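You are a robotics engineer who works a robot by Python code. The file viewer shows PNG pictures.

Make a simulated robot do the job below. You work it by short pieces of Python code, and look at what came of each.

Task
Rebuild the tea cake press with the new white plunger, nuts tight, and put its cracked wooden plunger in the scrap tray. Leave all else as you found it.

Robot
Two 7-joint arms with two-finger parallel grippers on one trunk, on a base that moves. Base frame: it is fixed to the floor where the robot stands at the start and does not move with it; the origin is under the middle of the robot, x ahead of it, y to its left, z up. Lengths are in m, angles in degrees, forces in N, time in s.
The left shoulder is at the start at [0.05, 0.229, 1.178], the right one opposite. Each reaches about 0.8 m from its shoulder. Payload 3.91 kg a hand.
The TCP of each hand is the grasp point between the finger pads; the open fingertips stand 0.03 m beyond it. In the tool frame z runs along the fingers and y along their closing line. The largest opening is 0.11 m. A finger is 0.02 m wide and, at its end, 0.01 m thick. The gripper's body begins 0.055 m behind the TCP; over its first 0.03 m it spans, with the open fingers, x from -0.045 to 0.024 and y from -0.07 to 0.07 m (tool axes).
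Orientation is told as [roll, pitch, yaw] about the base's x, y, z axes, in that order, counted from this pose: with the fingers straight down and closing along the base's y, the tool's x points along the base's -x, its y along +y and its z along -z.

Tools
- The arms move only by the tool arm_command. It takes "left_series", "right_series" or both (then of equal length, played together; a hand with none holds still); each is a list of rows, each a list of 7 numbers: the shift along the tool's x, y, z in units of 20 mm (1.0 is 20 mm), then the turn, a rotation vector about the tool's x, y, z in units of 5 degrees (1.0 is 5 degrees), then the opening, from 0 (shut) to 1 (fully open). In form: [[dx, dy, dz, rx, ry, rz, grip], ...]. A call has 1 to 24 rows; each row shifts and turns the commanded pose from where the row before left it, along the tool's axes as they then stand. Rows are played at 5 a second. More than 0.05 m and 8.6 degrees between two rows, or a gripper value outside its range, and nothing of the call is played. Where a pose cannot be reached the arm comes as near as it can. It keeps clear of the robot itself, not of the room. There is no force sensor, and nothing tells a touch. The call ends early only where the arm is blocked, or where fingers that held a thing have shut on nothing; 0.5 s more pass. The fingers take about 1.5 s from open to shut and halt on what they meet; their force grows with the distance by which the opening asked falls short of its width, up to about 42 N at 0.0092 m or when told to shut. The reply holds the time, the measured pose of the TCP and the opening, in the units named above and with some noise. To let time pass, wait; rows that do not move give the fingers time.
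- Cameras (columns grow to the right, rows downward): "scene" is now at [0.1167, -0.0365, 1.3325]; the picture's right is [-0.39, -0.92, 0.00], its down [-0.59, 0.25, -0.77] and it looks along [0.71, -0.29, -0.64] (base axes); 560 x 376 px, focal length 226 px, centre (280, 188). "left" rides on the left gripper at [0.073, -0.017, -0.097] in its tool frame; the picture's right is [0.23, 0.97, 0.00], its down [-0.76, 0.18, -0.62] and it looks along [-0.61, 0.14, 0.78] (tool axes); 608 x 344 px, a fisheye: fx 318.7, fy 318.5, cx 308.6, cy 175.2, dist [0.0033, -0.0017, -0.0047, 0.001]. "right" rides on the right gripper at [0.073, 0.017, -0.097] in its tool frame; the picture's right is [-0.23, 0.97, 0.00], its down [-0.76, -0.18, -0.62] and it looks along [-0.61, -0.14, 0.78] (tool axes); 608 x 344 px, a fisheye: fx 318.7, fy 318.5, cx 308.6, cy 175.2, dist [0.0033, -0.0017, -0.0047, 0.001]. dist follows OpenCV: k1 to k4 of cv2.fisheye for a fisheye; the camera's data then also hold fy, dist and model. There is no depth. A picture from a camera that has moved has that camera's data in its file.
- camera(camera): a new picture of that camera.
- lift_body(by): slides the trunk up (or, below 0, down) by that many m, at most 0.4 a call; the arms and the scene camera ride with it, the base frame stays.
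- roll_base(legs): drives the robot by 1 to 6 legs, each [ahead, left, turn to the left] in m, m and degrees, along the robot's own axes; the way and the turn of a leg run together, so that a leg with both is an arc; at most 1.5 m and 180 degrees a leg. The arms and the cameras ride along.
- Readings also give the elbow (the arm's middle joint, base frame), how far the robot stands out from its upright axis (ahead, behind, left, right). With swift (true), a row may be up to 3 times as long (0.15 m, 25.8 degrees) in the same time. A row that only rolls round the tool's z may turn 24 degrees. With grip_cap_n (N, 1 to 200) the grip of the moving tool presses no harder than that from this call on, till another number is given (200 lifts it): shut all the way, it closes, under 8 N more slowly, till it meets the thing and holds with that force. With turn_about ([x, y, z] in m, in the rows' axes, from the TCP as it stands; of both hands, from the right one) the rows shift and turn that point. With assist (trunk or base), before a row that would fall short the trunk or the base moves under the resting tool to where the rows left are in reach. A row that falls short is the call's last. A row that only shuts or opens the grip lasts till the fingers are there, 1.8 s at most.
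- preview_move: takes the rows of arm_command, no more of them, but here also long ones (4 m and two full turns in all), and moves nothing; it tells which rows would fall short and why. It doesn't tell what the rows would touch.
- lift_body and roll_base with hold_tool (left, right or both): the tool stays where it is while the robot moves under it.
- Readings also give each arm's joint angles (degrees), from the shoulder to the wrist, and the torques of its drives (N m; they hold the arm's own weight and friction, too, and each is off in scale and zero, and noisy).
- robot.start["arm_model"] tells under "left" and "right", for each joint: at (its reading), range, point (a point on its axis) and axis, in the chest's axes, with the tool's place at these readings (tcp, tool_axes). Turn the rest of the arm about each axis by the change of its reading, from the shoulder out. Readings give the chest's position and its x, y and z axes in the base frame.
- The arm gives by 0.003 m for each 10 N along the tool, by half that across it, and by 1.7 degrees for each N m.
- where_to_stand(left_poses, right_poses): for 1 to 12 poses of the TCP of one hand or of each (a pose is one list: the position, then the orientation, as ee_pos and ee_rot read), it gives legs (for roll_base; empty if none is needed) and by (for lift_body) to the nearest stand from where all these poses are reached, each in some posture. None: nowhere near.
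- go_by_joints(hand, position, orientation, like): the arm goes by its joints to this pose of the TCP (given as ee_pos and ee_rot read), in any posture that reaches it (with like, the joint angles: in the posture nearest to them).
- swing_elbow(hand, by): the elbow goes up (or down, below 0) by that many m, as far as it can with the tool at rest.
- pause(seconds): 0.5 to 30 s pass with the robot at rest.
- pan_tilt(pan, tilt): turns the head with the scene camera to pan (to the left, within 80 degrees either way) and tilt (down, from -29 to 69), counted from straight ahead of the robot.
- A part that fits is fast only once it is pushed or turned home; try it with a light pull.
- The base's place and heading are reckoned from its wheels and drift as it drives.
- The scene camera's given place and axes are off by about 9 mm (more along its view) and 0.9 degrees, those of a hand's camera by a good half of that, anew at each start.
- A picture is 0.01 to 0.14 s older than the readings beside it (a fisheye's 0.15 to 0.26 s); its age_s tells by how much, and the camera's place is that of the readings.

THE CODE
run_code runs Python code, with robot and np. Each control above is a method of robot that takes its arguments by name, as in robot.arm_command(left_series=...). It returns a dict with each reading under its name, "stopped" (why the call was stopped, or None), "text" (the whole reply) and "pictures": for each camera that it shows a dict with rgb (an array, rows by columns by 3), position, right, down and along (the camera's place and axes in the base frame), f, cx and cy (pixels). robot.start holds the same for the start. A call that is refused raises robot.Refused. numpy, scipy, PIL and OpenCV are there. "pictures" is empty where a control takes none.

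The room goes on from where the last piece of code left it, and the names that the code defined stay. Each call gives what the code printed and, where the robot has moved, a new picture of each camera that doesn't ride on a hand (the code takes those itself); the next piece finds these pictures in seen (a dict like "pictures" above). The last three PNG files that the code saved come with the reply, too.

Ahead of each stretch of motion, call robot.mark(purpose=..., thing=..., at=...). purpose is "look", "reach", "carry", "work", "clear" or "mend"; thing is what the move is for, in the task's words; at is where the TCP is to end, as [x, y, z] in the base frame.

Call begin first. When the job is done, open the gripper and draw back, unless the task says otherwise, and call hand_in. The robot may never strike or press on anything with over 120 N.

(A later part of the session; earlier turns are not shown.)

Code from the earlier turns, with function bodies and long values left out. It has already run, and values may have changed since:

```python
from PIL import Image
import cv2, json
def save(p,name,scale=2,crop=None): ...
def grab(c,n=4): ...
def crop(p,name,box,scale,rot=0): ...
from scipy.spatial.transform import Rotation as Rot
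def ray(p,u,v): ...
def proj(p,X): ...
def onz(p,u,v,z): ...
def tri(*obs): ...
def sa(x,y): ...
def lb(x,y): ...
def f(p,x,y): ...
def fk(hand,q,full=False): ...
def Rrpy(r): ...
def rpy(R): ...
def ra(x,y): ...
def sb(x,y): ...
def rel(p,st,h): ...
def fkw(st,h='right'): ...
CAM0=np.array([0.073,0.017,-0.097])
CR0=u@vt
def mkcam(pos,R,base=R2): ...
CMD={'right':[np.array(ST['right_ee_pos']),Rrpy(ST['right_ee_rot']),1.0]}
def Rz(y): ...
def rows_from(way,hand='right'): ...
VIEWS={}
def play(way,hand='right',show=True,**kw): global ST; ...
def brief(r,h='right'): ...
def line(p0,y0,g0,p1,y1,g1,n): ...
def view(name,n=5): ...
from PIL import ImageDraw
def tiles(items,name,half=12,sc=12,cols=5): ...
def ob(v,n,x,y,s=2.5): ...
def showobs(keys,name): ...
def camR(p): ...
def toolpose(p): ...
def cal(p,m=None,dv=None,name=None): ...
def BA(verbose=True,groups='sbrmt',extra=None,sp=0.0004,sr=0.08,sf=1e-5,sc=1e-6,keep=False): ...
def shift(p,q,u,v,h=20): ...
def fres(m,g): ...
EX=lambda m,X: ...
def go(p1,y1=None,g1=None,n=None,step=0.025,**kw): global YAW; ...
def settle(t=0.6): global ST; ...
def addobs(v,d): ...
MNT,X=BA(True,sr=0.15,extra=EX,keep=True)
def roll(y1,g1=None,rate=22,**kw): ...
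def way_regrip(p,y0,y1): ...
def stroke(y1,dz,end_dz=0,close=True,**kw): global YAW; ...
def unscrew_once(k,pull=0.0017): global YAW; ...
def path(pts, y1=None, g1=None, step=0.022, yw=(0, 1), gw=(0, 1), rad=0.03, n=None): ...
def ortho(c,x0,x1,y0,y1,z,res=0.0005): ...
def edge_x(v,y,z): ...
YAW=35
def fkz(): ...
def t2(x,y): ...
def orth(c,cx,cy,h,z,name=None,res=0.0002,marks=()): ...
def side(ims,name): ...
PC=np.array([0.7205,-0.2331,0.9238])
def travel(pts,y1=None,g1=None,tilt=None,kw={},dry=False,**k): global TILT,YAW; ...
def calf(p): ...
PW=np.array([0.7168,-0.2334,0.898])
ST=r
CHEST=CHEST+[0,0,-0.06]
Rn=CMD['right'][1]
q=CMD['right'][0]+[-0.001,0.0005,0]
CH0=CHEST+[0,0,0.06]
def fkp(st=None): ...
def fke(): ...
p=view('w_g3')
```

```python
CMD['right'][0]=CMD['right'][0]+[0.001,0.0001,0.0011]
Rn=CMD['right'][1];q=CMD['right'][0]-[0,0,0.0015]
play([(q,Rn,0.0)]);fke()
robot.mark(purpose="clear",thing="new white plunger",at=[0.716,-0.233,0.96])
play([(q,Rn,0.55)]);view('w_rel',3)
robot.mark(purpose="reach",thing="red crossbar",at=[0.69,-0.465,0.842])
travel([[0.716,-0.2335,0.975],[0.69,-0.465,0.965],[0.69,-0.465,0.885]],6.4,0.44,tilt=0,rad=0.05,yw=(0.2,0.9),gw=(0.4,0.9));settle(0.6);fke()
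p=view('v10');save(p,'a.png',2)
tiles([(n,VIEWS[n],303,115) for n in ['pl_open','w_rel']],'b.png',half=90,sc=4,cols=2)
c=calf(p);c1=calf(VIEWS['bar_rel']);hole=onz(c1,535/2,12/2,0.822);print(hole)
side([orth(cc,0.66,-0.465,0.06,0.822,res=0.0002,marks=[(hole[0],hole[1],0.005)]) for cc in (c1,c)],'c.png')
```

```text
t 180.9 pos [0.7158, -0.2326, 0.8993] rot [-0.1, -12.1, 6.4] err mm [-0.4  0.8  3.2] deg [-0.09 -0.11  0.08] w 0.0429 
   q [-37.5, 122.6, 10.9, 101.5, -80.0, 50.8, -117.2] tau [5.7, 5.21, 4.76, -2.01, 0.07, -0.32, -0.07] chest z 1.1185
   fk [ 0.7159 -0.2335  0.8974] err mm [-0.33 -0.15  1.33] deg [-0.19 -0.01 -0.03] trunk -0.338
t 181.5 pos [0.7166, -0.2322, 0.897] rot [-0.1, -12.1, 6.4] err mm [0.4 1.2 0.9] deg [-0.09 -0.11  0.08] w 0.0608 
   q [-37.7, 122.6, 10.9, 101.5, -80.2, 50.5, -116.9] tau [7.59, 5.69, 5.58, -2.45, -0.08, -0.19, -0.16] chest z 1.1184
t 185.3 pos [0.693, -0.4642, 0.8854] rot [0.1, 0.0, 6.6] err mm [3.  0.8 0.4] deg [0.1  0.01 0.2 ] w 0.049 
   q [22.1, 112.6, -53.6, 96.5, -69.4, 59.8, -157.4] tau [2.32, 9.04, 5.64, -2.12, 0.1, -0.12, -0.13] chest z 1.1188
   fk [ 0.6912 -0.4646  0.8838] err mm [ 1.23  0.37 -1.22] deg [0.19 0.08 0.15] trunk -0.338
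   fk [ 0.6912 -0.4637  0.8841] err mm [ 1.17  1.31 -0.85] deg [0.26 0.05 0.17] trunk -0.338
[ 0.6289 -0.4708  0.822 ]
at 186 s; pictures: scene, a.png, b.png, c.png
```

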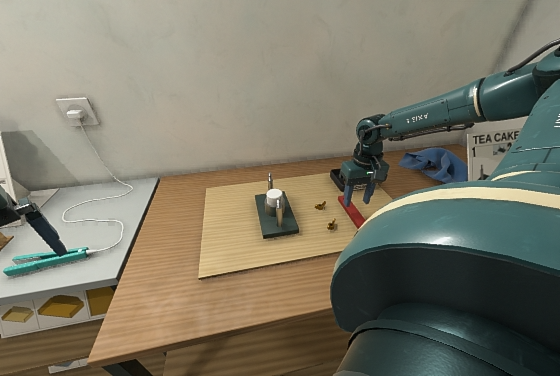

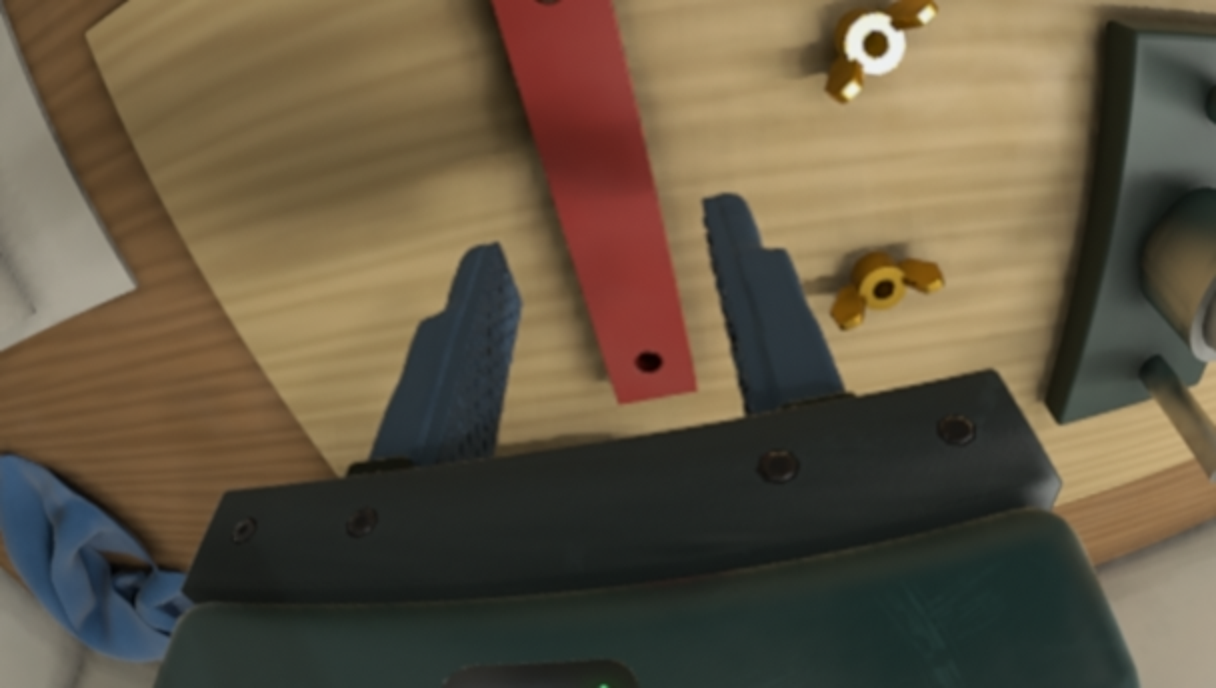

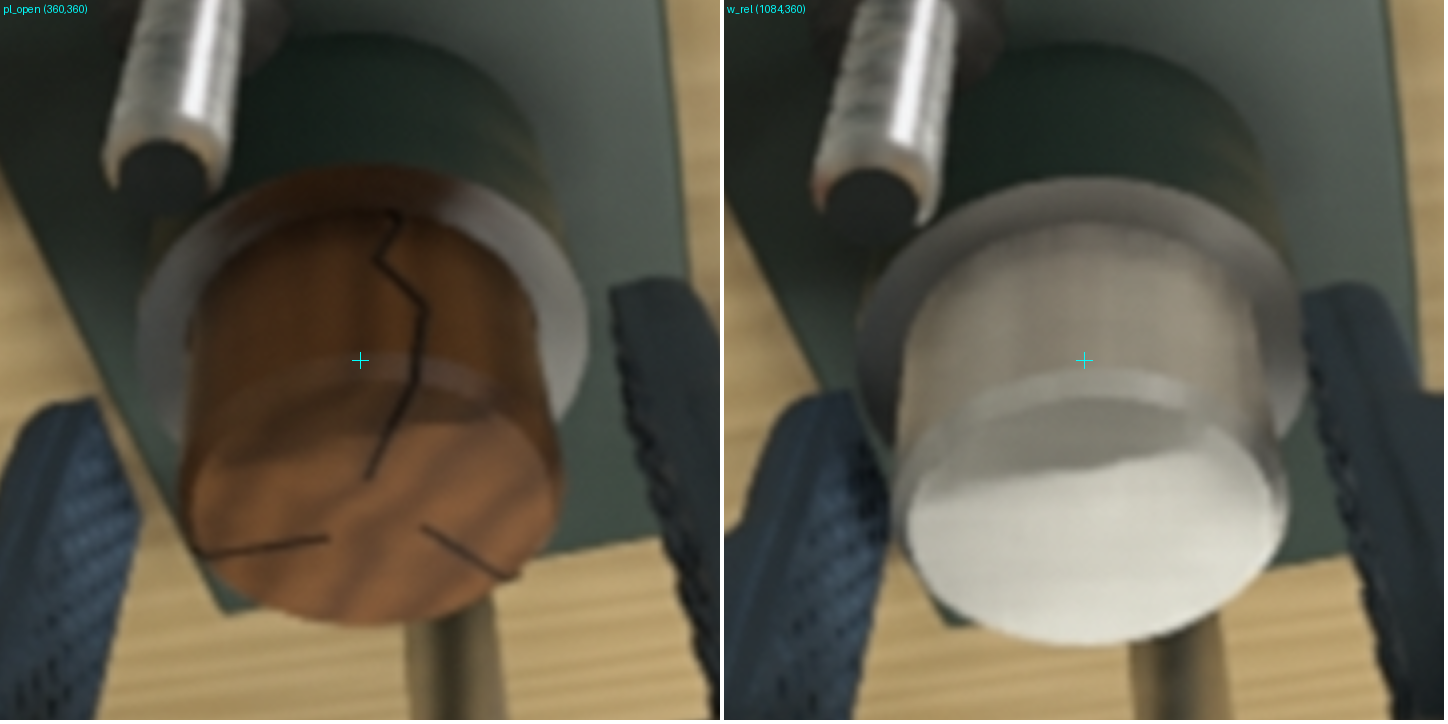

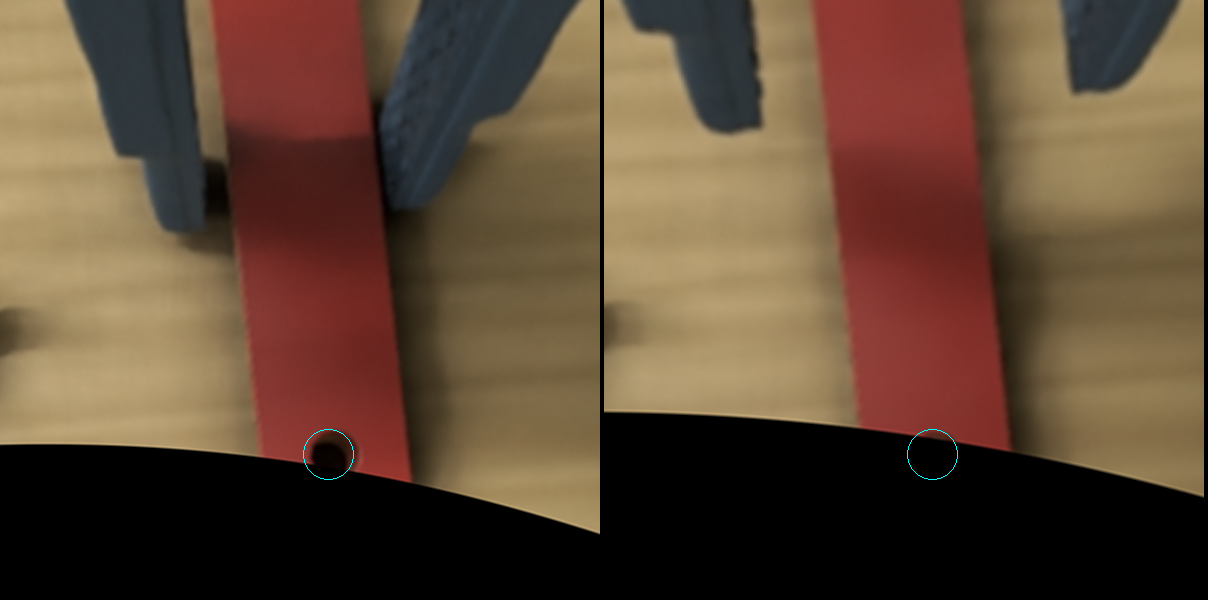

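```python
travel([[0.6891,-0.4658,0.8426]],6.3,0.40,n=4)
go(CMD['right'][0],g1=0.0,grip_cap_n=35);fke();view('bar2_g0',3)
assert 0.025<ST['right_gripper_width']<0.033
robot.mark(purpose="carry",thing="red crossbar",at=PC.tolist())
travel([[0.69,-0.462,0.972],[PC[0],PC[1],0.978],PC+[0,0,0.034]],rad=0.06);settle(0.7);fke()
p=view('bar2_g1');save(p,'a.png',2)
print('ref',fkp(VIEWS['bar_g0']['st']),fkp(VIEWS['bar_g1']['st']))
tiles([(n,VIEWS[n],270,30) for n in ['bar_g0','bar_g1','bar2_g1']],'b.png',half=48,sc=5,cols=3)
tiles([(n,VIEWS[n],320,200) for n in ['bar_g0','bar_g1','bar2_g1']],'c.png',half=48,sc=5,cols=3)
```

```text
t 187.3 pos [0.6911, -0.464, 0.8426] rot [0.1, 0.1, 6.5] err mm [2.  1.8 0. ] deg [0.09 0.11 0.2 ] w 0.0428 
   q [20.1, 108.4, -56.0, 95.1, -72.3, 55.1, -156.2] tau [2.63, 9.45, 5.61, -1.56, 0.13, -0.05, -0.16] chest z 1.1188
   fk [ 0.6904 -0.4646  0.8422] err mm [ 1.34  1.18 -0.4 ] deg [0.21 0.01 0.21] trunk -0.338
t 188.3 pos [0.6912, -0.4641, 0.8427] rot [0.0, 0.0, 6.5] err mm [2.1 1.7 0.1] deg [0.  0.  0.2] w 0.0293 
   q [20.1, 108.4, -56.1, 95.1, -72.3, 55.1, -156.2] tau [2.84, 9.36, 5.53, -1.64, 0.06, -0.1, -0.11] chest z 1.1188
   fk [ 0.69   -0.4651  0.8418] err mm [ 0.91  0.7  -0.83] deg [0.15 0.09 0.18] trunk -0.338
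t 192.1 pos [0.7209, -0.2329, 0.9573] rot [0.0, 0.1, 6.5] err mm [ 0.4  0.2 -0.5] deg [-0.01  0.1   0.2 ] w 0.0293 
   q [-36.5, 123.6, 17.4, 89.8, -61.2, 68.6, -133.7] tau [8.38, 6.18, 6.57, -3.75, 0.18, 0.04, -0.21] chest z 1.1184
   fk [ 0.7205 -0.2339  0.9572] err mm [-0.03 -0.82 -0.61] deg [0.05 0.17 0.23] trunk -0.338
   fk [ 0.7213 -0.2339  0.9581] err mm [ 0.76 -0.8   0.33] deg [0.13 0.04 0.15] trunk -0.338
ref [ 0.7193 -0.2322  0.925 ] [ 0.7209 -0.2333  0.9581]
at 193 s; pictures: scene, a.png, b.png, c.png
```

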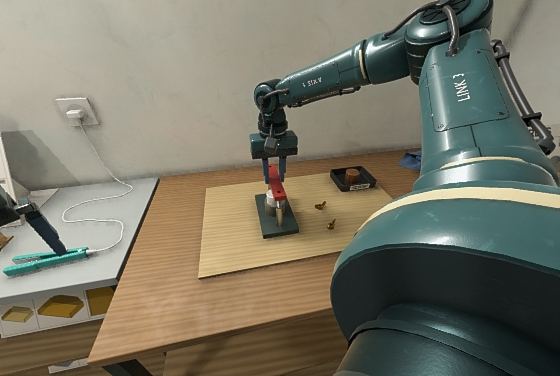

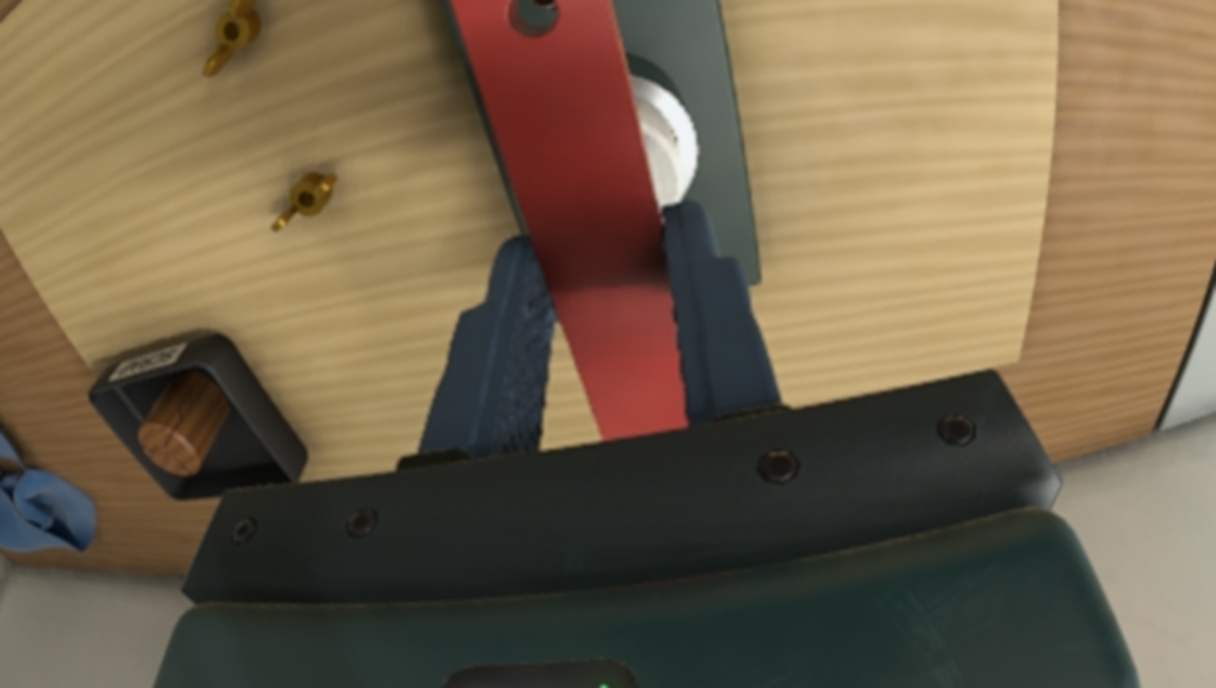

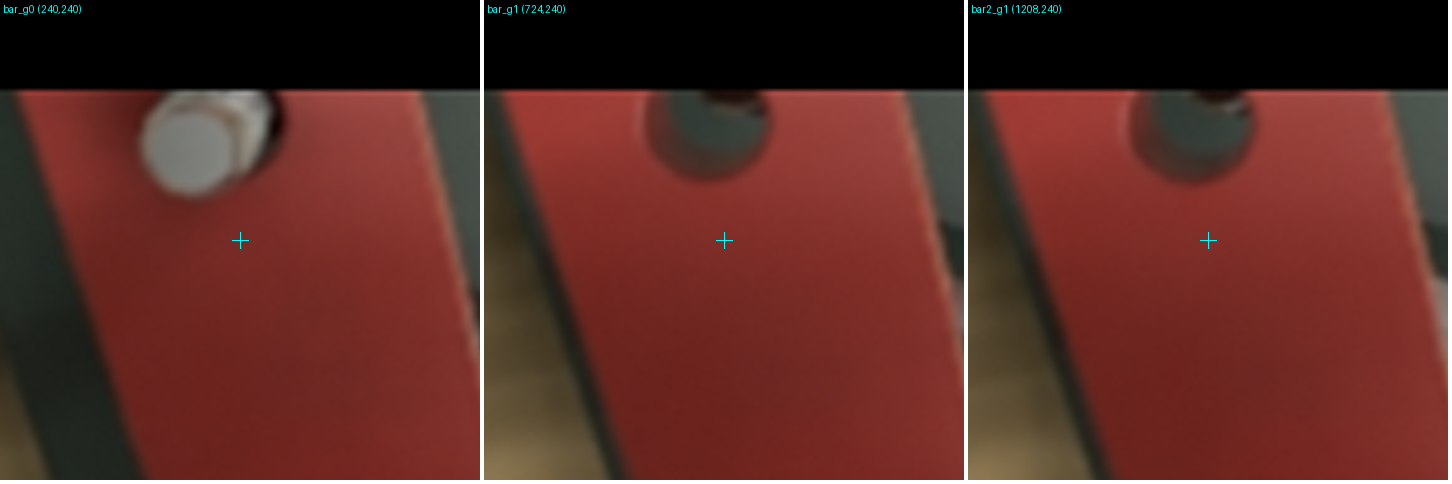

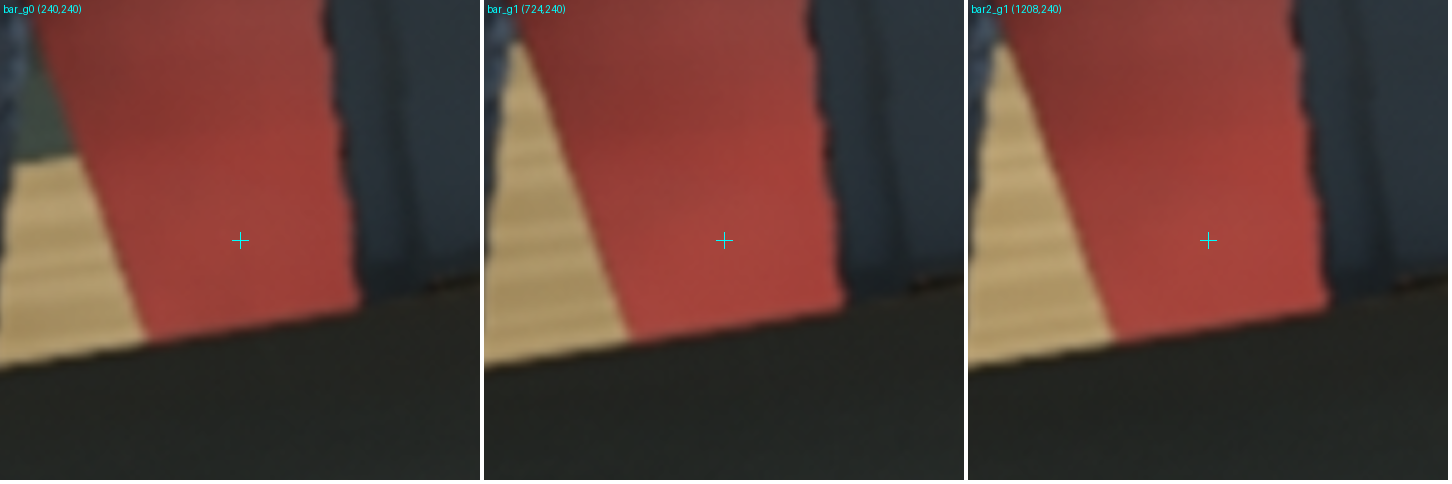

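```python
for n,(u,v) in dict(nutF=(153,97),base=(376,135),mat=(505,170),tray=(60,190)).items(): print(n,shift(VIEWS['bar_g1'],VIEWS['bar2_g1'],u,v,h=12))
Q=PC+[-0.0008,0.0007,0]
travel([Q+[0,0,0.031],Q+[0,0,0.024]],n=4,rad=0.001)
if fkz()<0.002:
    travel([Q+[0,0,-0.0003]],n=5)
settle(0.5);fke()
p=view('bar2_g2');save(p,'a.png',2)
tiles([(n,VIEWS[n],270,30) for n in ['bar_g0','bar2_g2']],'b.png',half=48,sc=5,cols=3)
S4=grab('scene');crop(S4,'c.png',(235,150,325,250),10)
```

```text
nutF [-0.32  0.5 ]
base [0.06 0.74]
mat [ 0.74 -0.32]
tray [-0.63  1.21]
t 193.9 pos [0.7217, -0.2319, 0.9541] rot [0.0, 0.1, 6.5] err mm [2.  0.5 6.3] deg [-0.01  0.1   0.2 ] w 0.0293 
   q [-37.7, 123.8, 17.7, 89.4, -61.1, 67.8, -133.8] tau [5.58, 4.3, 3.25, -1.08, 0.0, -0.62, -0.12] chest z 1.1185
   fk [ 0.722  -0.2323  0.9524] err mm [2.28 0.05 4.55] deg [0.13 0.14 0.21] trunk -0.338
   fk [ 0.7222 -0.2321  0.9531] err mm [2.51 0.34 5.3 ] deg [0.19 0.06 0.22] trunk -0.338
at 194 s; pictures: scene, a.png, b.png, c.png
```

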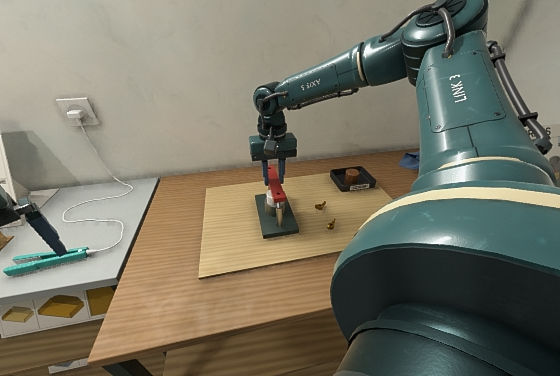

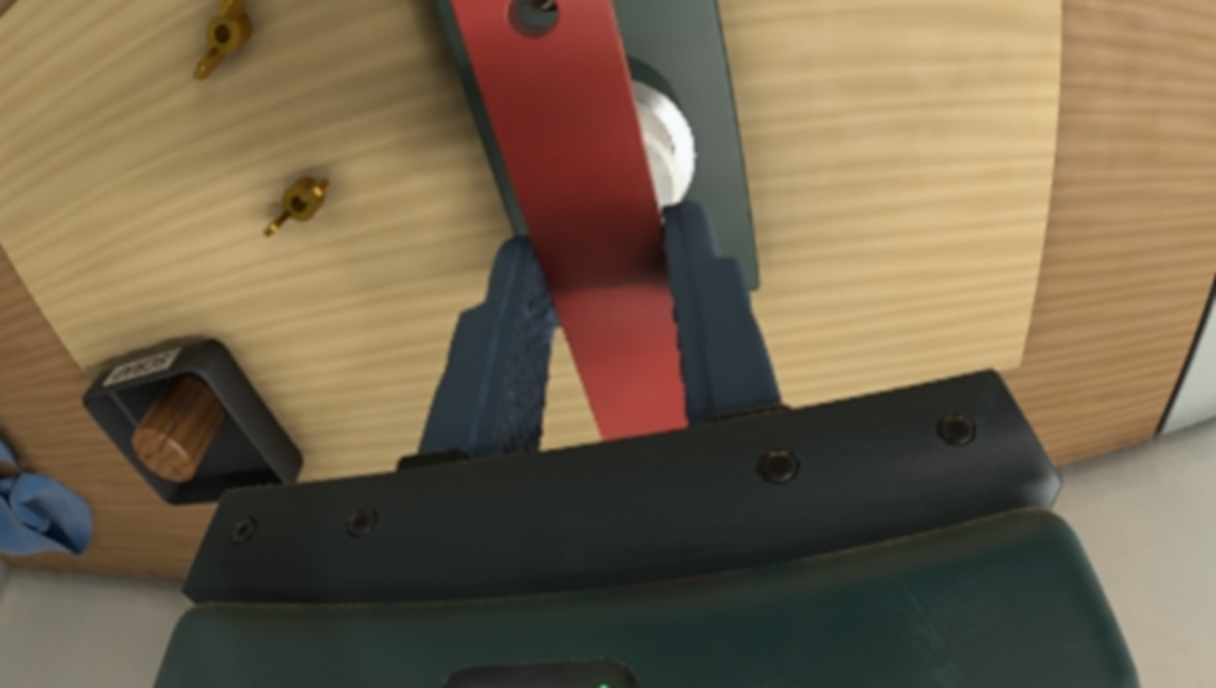

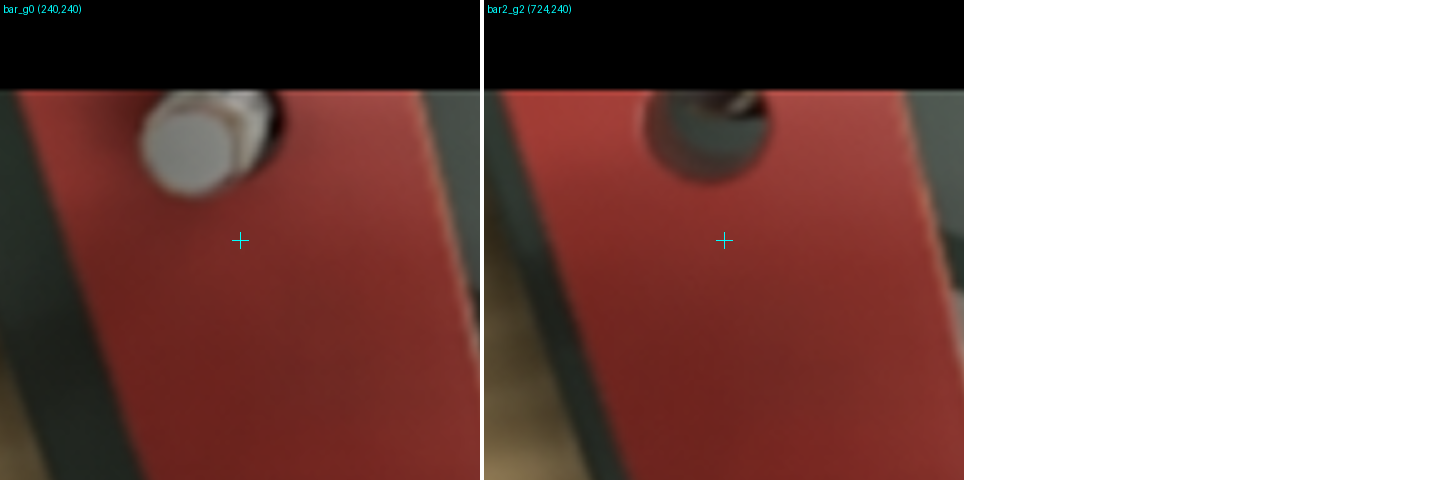

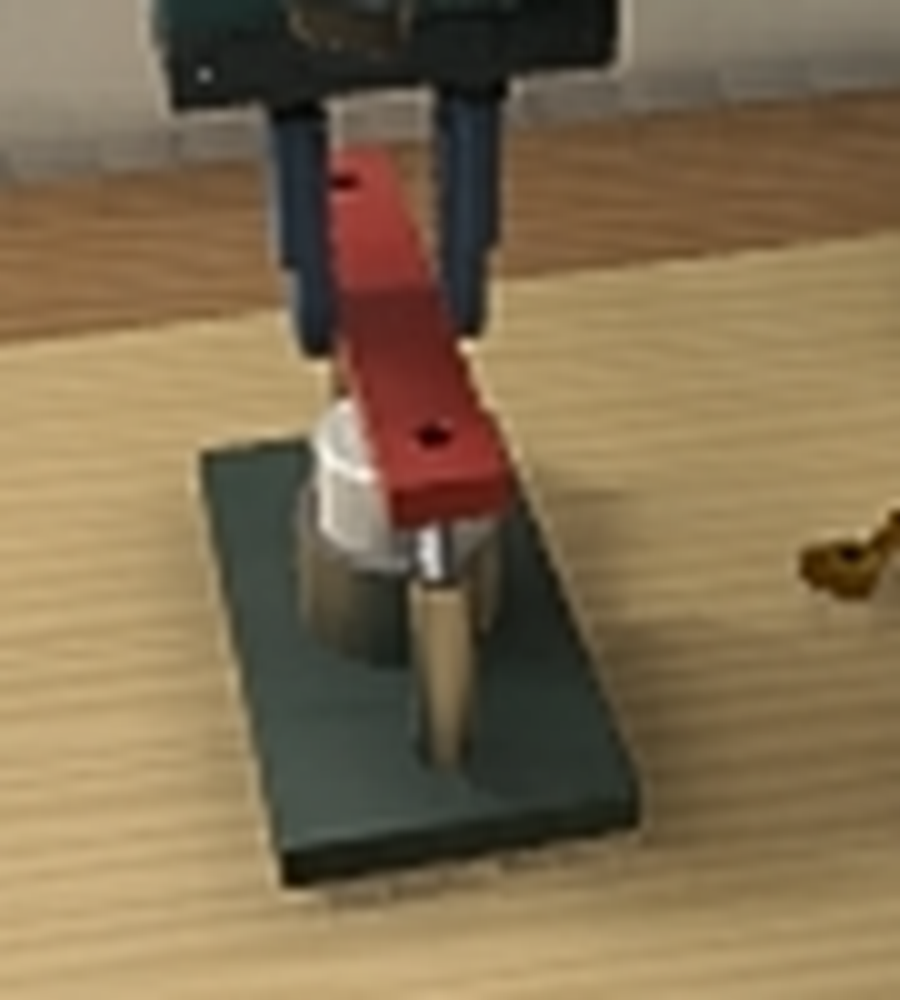

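```python
CT=mkcam(CAM0+MNT[:3],Rot.from_rotvec(MNT[3:6]).as_matrix()@CR0)
def tool_ortho(v,cx,cy,h,z,res=0.00005,marks=(),gain=1.0):
    n=int(2*h/res);xs=cx-h+np.arange(n)*res;ys=cy+h-np.arange(n)*res
    Yg,Xg=np.meshgrid(ys,xs);uv=proj(CT,np.c_[Xg.ravel(),Yg.ravel(),np.full(Xg.size,z)]).astype(np.float32)-0.5
    a=cv2.remap(VIEWS[v]['rgb'],uv[:,0].reshape(Xg.shape),uv[:,1].reshape(Xg.shape),cv2.INTER_CUBIC)
    im=Image.fromarray(np.clip(a*gain,0,255).astype(np.uint8));d=ImageDraw.Draw(im)
    for x,y,r in marks:
        u=(cy+h-y)/res;w=(x-cx+h)/res;d.ellipse([u-r/res,w-r/res,u+r/res,w+r/res],outline=(0,255,255))
    d.text((3,3),v,fill=(0,255,255));return im
hole=onz(CT,270+(709-724)/5,30+(121-240)/5,0.0204);stud=onz(CT,270+(189-240)/5,30+(152-240)/5,0.0057);print(hole,stud)
hx,hy=hole[:2]
side([tool_ortho('bar2_g2',hx,hy,0.009,0.0204,marks=[(hx,hy,0.005)],gain=1.6),tool_ortho('bar2_g2',hx,hy,0.009,0.0344,marks=[(hx,hy,0.005)],gain=2.5),tool_ortho('bar2_g1',hx,hy,0.009,0.039,marks=[(hx,hy,0.004)],gain=2.5),tool_ortho('bar_g0',hx,hy,0.009,0.0057,marks=[(hx,hy,0.004)])],'a.png')
```

```text
[0.0619 0.0004 0.0204] [ 0.062  -0.0004  0.0057]
at 194 s; pictures: a.png
```

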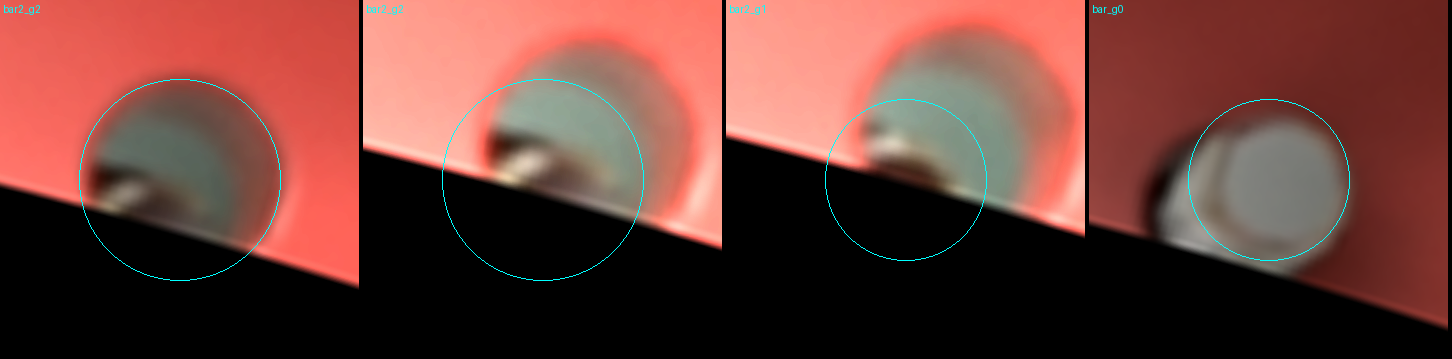

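```python
robot.mark(purpose="mend",thing="red crossbar",at=[0.7187,-0.2327,0.9545])
travel([[0.7197,-0.2324,0.9545],[0.7187,-0.2327,0.9545]],n=3,rad=0.0005);settle(0.5);fke()
view('bar2_g3')
side([tool_ortho('bar2_g2',hx,hy,0.009,0.0344,marks=[(0.062,-0.0004,0.003)],gain=2),tool_ortho('bar2_g3',hx,hy,0.009,fkp()[2]-0.9186,marks=[(0.062,-0.0004,0.003)],gain=2),tool_ortho('bar_g0',hx,hy,0.009,0.0057,marks=[(0.062,-0.0004,0.003)])],'a.png')
```

```text
t 195.5 pos [0.7205, -0.2331, 0.955] rot [0.0, 0.1, 6.5] err mm [ 1.8 -0.4  0.5] deg [-0.01  0.1   0.2 ] w 0.0293 
   q [-36.7, 123.5, 17.3, 90.3, -61.5, 68.0, -133.3] tau [8.05, 6.21, 6.7, -3.63, 0.18, 0.01, -0.2] chest z 1.1183
   fk [ 0.719  -0.2333  0.9538] err mm [ 0.3  -0.61 -0.71] deg [0.11 0.1  0.24] trunk -0.338
   fk [ 0.7198 -0.2333  0.9547] err mm [ 1.1  -0.58  0.24] deg [ 0.19 -0.03  0.16] trunk -0.338
at 196 s; pictures: scene, a.png
```

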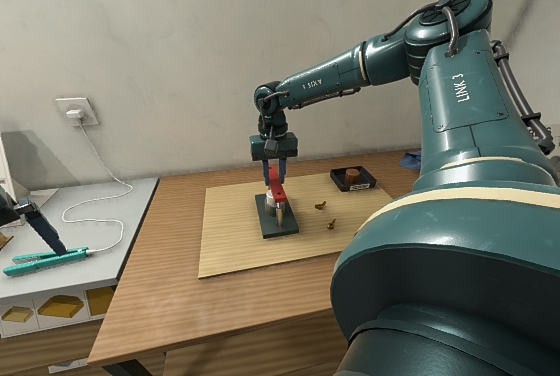

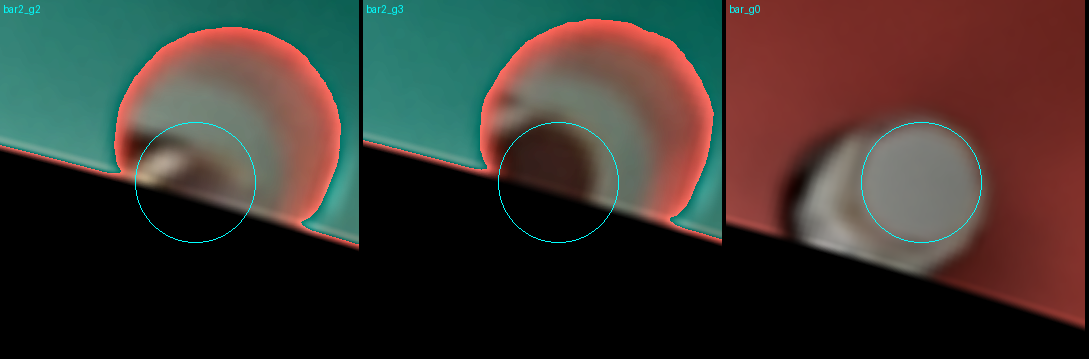

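```python
robot.mark(purpose="carry",thing="red crossbar",at=[0.7187,-0.2323,0.9235])
travel([[0.7183,-0.2323,0.9495]],n=3)
if fkz()<0.0018:
    travel([[0.7185,-0.2323,0.9425]],n=2)
    if fkz()<0.002:
        travel([[0.7187,-0.2323,0.9232]],n=4)
settle(0.5);fke()
p=view('bar2_g4');save(p,'a.png',2)
tiles([(n,VIEWS[n],270,30) for n in ['bar_g0','bar2_g4']],'b.png',half=48,sc=5,cols=2)
S4=grab('scene');crop(S4,'c.png',(235,150,325,250),10)
```

```text
t 196.8 pos [0.7189, -0.2326, 0.95] rot [0.0, 0.1, 6.5] err mm [ 0.6 -0.3  0.5] deg [-0.01  0.1   0.2 ] w 0.0293 
   q [-37.2, 123.5, 17.3, 90.5, -61.6, 67.3, -133.0] tau [8.25, 5.97, 6.46, -3.4, 0.1, -0.14, -0.17] chest z 1.1184
   fk [ 0.7184 -0.2323  0.9498] err mm [ 0.09 -0.    0.27] deg [0.23 0.08 0.14] trunk -0.338
t 197.6 pos [0.7192, -0.2315, 0.9424] rot [0.0, 0.1, 6.5] err mm [ 0.7  0.8 -0.1] deg [-0.01  0.1   0.2 ] w 0.0293 
   q [-38.3, 123.5, 17.3, 90.5, -61.9, 66.3, -132.9] tau [8.31, 5.43, 6.52, -3.55, 0.06, -0.11, -0.17] chest z 1.1184
   fk [ 0.7187 -0.2324  0.9421] err mm [ 0.18 -0.1  -0.43] deg [0.13 0.07 0.16] trunk -0.338
t 198.7 pos [0.7198, -0.2325, 0.9246] rot [0.0, 0.1, 6.5] err mm [ 1.1 -0.2  1.4] deg [-0.01  0.1   0.2 ] w 0.0293 
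   q [-40.8, 123.3, 17.3, 90.4, -62.4, 64.0, -132.9] tau [6.64, 4.77, 5.24, -2.53, 0.21, -0.31, -0.18] chest z 1.1185
   fk [ 0.7191 -0.2334  0.9246] err mm [ 0.43 -1.1   1.37] deg [0.14 0.19 0.15] trunk -0.338
   fk [ 0.7188 -0.233   0.925 ] err mm [ 0.09 -0.7   1.84] deg [0.2  0.17 0.23] trunk -0.338
at 199 s; pictures: scene, a.png, b.png, c.png
```

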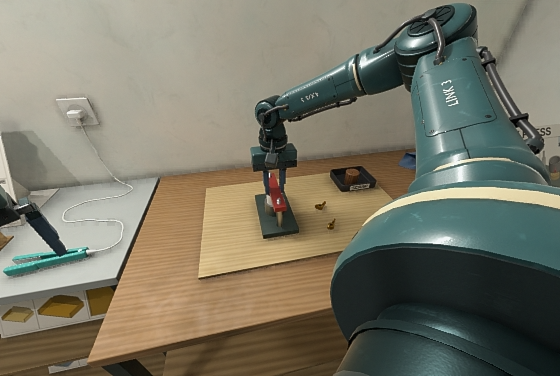

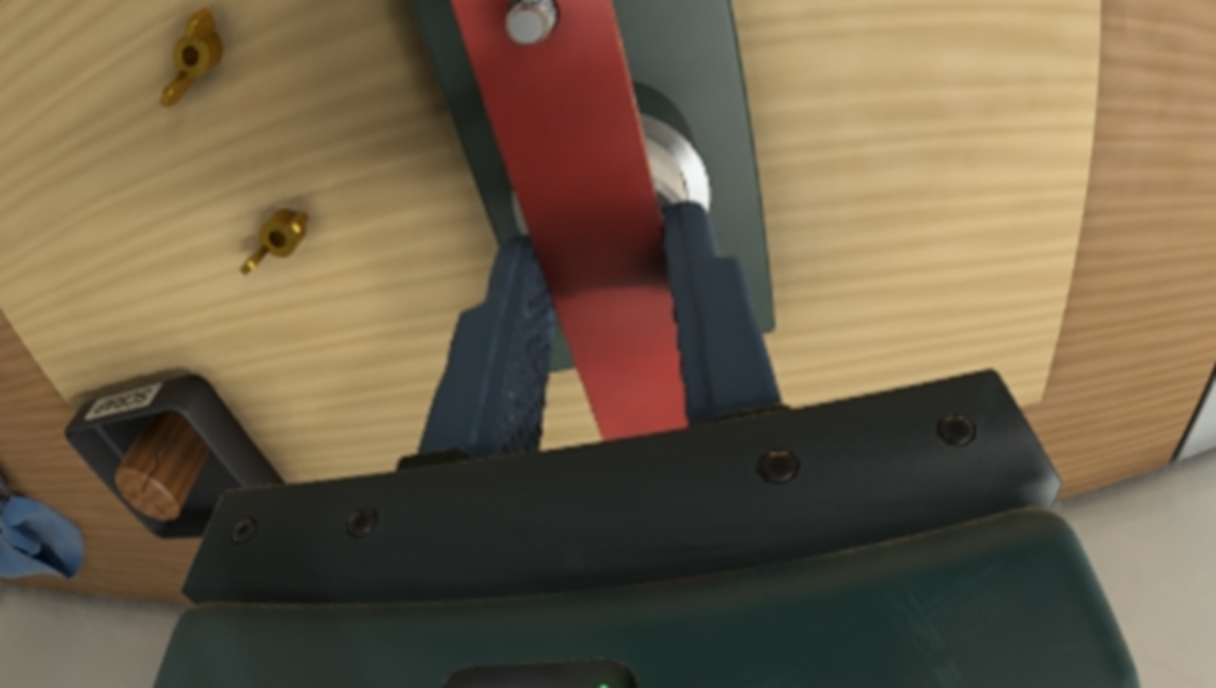

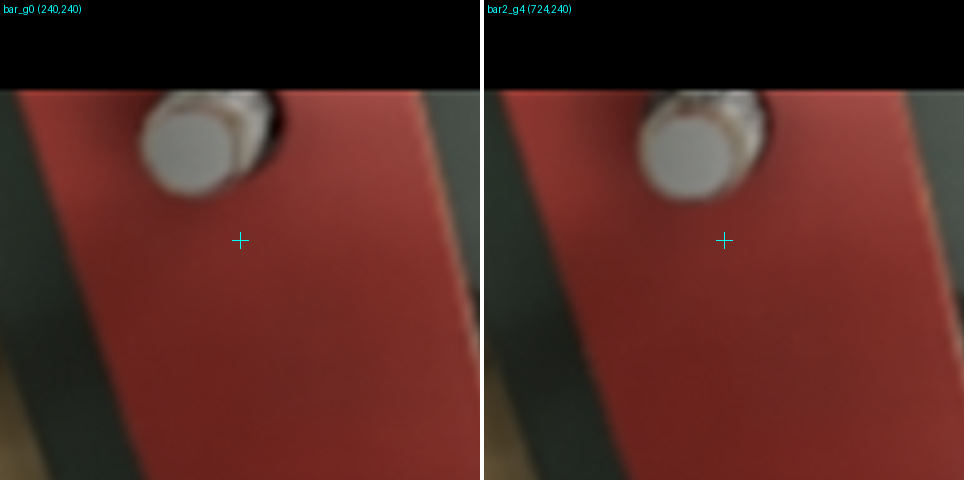

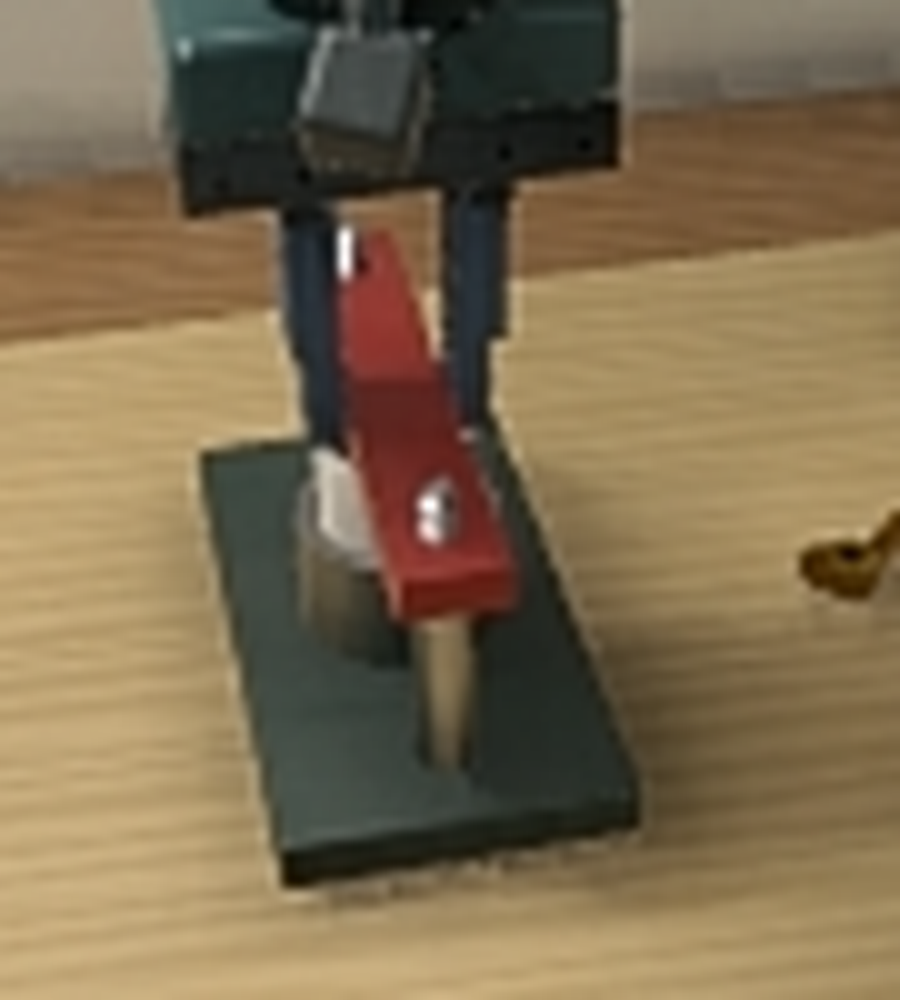

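```python
NUT={}
for k,v,hub,w1,w2 in [('F','F_rel',(726,222),(757,97),(710,382)),('N','N_rel',(1210-484,242),(1156-484,112),(1240-484,396))]:
    c=calf(VIEWS[v]);T=lambda xy:(303+(xy[0]-724)/5,135+(xy[1]-240)/5)
    h=onz(c,*T(hub),0.8195);a=onz(c,*T(w1),0.83);b=onz(c,*T(w2),0.83);ang=np.degrees(np.arctan2(*(b-a)[1::-1]));NUT[k]=(h,ang);print(k,h,(a+b)/2,ang,fkp(VIEWS[v]['st']))
robot.mark(purpose="clear",thing="red crossbar",at=[0.719,-0.233,0.975])
q=np.array([0.7187,-0.2323,0.925]);play([(q,Rz(YAW),0.0),(q,Rz(YAW),0.41)])
robot.mark(purpose="reach",thing="far wing nut",at=[0.7353,-0.375,0.8395])
travel([[0.719,-0.2325,0.978],[0.7348,-0.3755,0.972],[0.7348,-0.3755,0.875]],NUT['F'][1],0.34,rad=0.045,yw=(0.2,0.9),gw=(0.4,0.9));settle(0.6);fke()
p=view('v11');save(p,'a.png',2)
orth(calf(p),*NUT['F'][0][:2],0.03,0.8195,'b.png',res=0.0001,marks=[(*NUT['F'][0][:2],0.009)])
```

```text
F [ 0.7345 -0.3738  0.8195] [ 0.7331 -0.3703  0.83  ] -66.43857828610801 [ 0.7353 -0.3749  0.8425]
N [ 0.6499 -0.3836  0.8195] [ 0.647  -0.3802  0.83  ] -44.66973948709747 [ 0.6507 -0.3843  0.8392]
t 199.9 pos [0.7196, -0.2318, 0.926] rot [0.1, 0.1, 6.5] err mm [0.9 0.5 1. ] deg [0.09 0.11 0.2 ] w 0.0454 
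   q [-40.8, 123.5, 17.4, 90.4, -62.3, 63.9, -132.8] tau [7.97, 5.45, 5.65, -2.75, 0.08, -0.07, -0.13] chest z 1.1183
t 203.0 pos [0.7356, -0.3735, 0.8759] rot [-0.1, 0.2, -66.3] err mm [0.8 2.  0.9] deg [0.14 0.17 0.14] w 0.0365 
   q [-19.7, 107.5, -8.3, 88.3, -70.3, 63.0, -75.5] tau [5.57, 8.76, 5.66, -2.36, 0.22, 0.02, -0.22] chest z 1.1184
   fk [ 0.7359 -0.375   0.8756] err mm [1.14 0.55 0.6 ] deg [0.15 0.17 0.04] trunk -0.338
   fk [ 0.7358 -0.3747  0.8756] err mm [0.96 0.78 0.6 ] deg [0.22 0.22 0.09] trunk -0.338
at 204 s; pictures: scene, a.png, b.png
```

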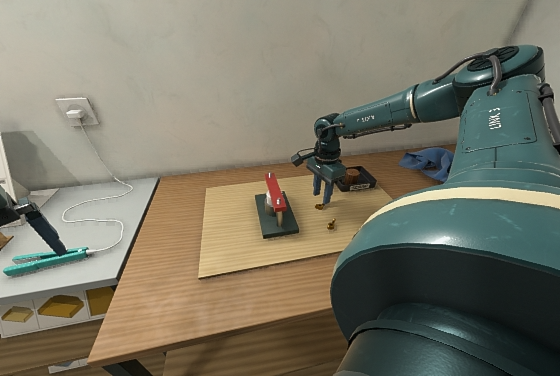

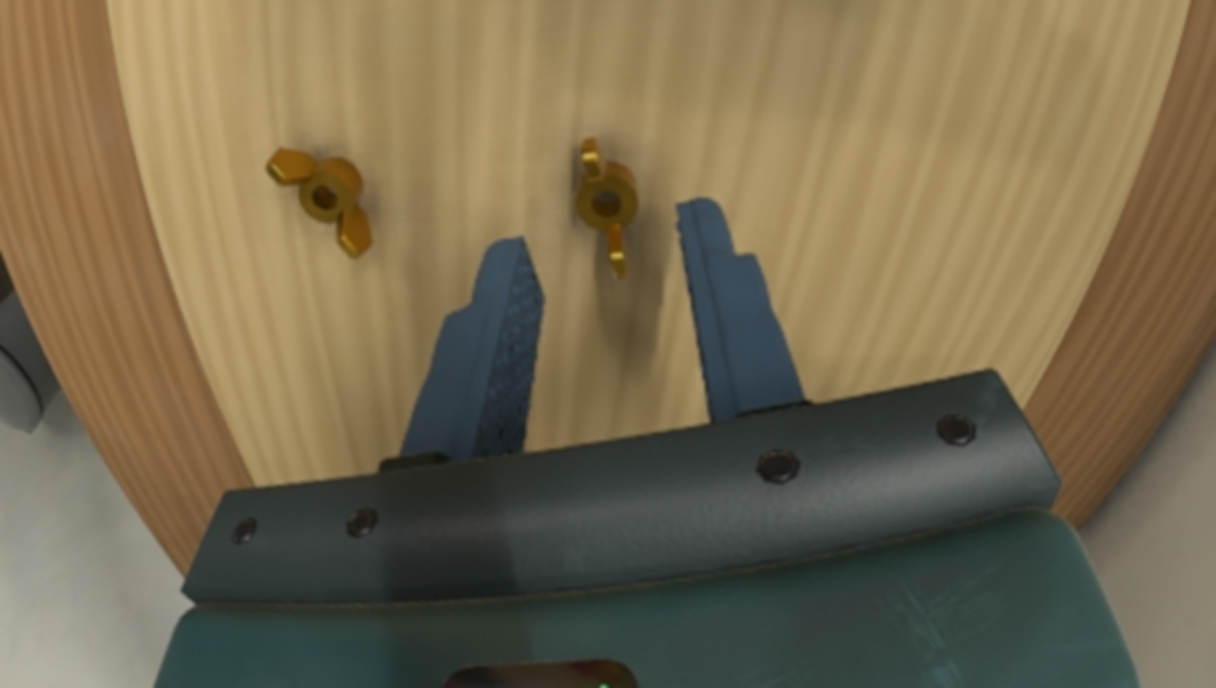

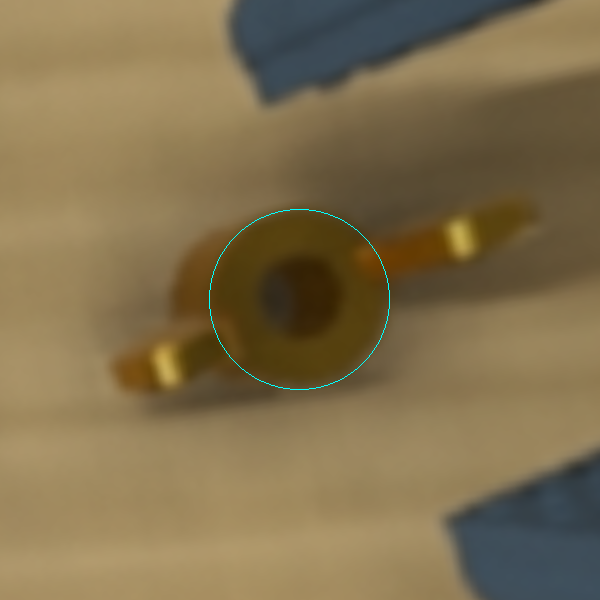

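```python
travel([[0.7339,-0.3749,0.8391]],g1=0.3,n=4);settle(0.5);fke()
view('F2_open')
side([tool_ortho(v,0,0,0.016,0.0205,res=0.00008,marks=[(0,0,0.009),(0,0,0.0042)],gain=1.5) for v in ['g0','N_up2','F2_open']],'a.png')
```

```text
t 204.7 pos [0.7348, -0.3749, 0.8402] rot [-0.2, 0.2, -66.3] err mm [0.9 0.  1.1] deg [0.1  0.26 0.14] w 0.0332 
   q [-29.5, 105.6, -2.8, 87.1, -71.9, 58.8, -75.2] tau [5.77, 7.87, 5.67, -1.66, 0.12, -0.17, -0.18] chest z 1.1184
   fk [ 0.734  -0.3759  0.8386] err mm [ 0.08 -0.98 -0.46] deg [0.12 0.29 0.14] trunk -0.338
   fk [ 0.734  -0.3758  0.8386] err mm [ 0.08 -0.95 -0.52] deg [0.13 0.3  0.24] trunk -0.338
at 205 s; pictures: scene, a.png
```

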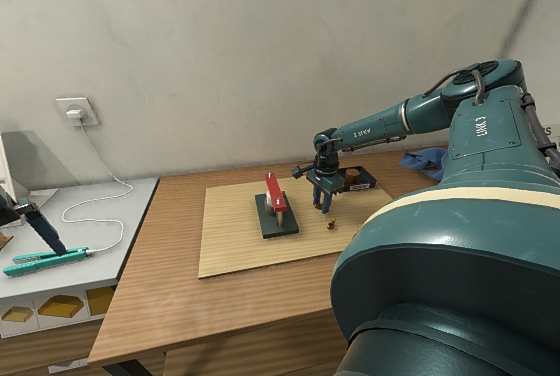

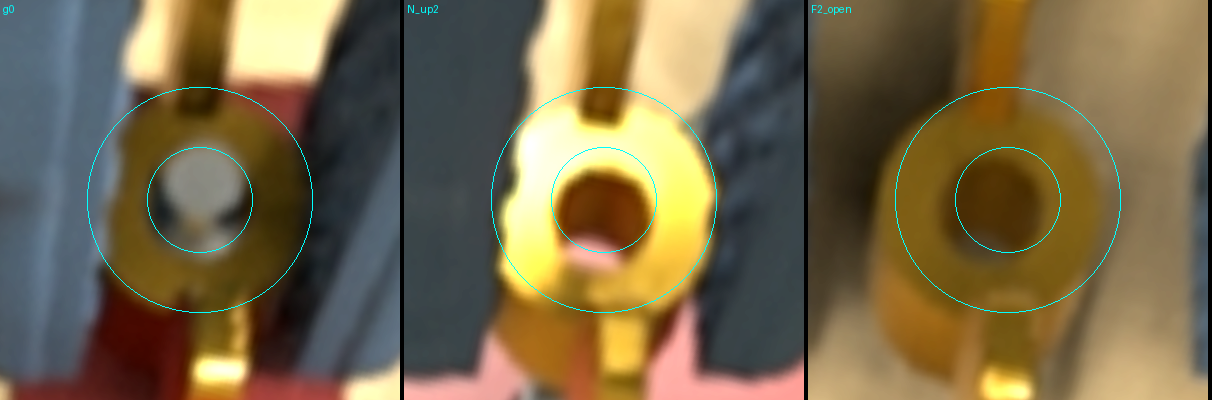

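```python
q=CMD['right'][0]+[0.0007,0.0009,0.0003]
play([(q,Rz(YAW),0.25),(q,Rz(YAW),0.0)],grip_cap_n=35);fke()
assert 0.014<ST['right_gripper_width']<0.02
robot.mark(purpose="carry",thing="far wing nut",at=[0.7847,-0.2253,0.9415])
travel([[0.736,-0.372,0.972],[0.7842,-0.2253,0.974],[0.7842,-0.2253,0.9545]],35,rad=0.045,yw=(0.1,0.9));settle(0.7);fke()
p=view('F2_a');save(p,'b.png',2)
def nutcheck(v,name='a.png',extra=()):
    z=fkp(VIEWS[v]['st'])[2]
    side([tool_ortho(v,0,0,0.016,0.0208,res=0.00008,marks=[(0,0,0.009),(0,0,0.0042)],gain=1.5),tool_ortho(v,0,0,0.024,z-0.9043,res=0.0001,marks=[(0,0,0.004),(0,0,0.015)],gain=1.5)]+[tool_ortho(e,0,0,0.024,fkp(VIEWS[e]['st'])[2]-0.9043,res=0.0001,marks=[(0,0,0.004),(0,0,0.015)],gain=1.5) for e in extra],name)
nutcheck('F2_a',extra=['F0'])
```

```text
t 206.3 pos [0.737, -0.3736, 0.8405] rot [-0.1, 0.3, -66.3] err mm [2.4 0.4 1.1] deg [0.23 0.21 0.14] w 0.0169 
   q [-30.5, 105.8, -1.8, 86.7, -71.5, 58.8, -75.4] tau [5.96, 8.03, 5.54, -1.56, 0.08, -0.07, -0.11] chest z 1.1184
   fk [ 0.7356 -0.3742  0.8392] err mm [ 1.   -0.21 -0.17] deg [0.27 0.29 0.14] trunk -0.338
t 210.0 pos [0.7848, -0.2252, 0.9563] rot [0.2, 0.0, 35.2] err mm [0.6 0.1 1.8] deg [0.16 0.12 0.2 ] w 0.0169 
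   q [-52.0, 127.2, 28.8, 69.6, -57.8, 72.8, -172.5] tau [9.61, 4.85, 5.33, -3.68, 0.13, -0.09, -0.09] chest z 1.1185
   fk [ 0.784  -0.2251  0.9551] err mm [-0.16  0.2   0.63] deg [0.07 0.1  0.01] trunk -0.338
   fk [ 0.7837 -0.2247  0.9557] err mm [-0.46  0.62  1.2 ] deg [0.13 0.08 0.09] trunk -0.338
at 211 s; pictures: scene, b.png, a.png
```

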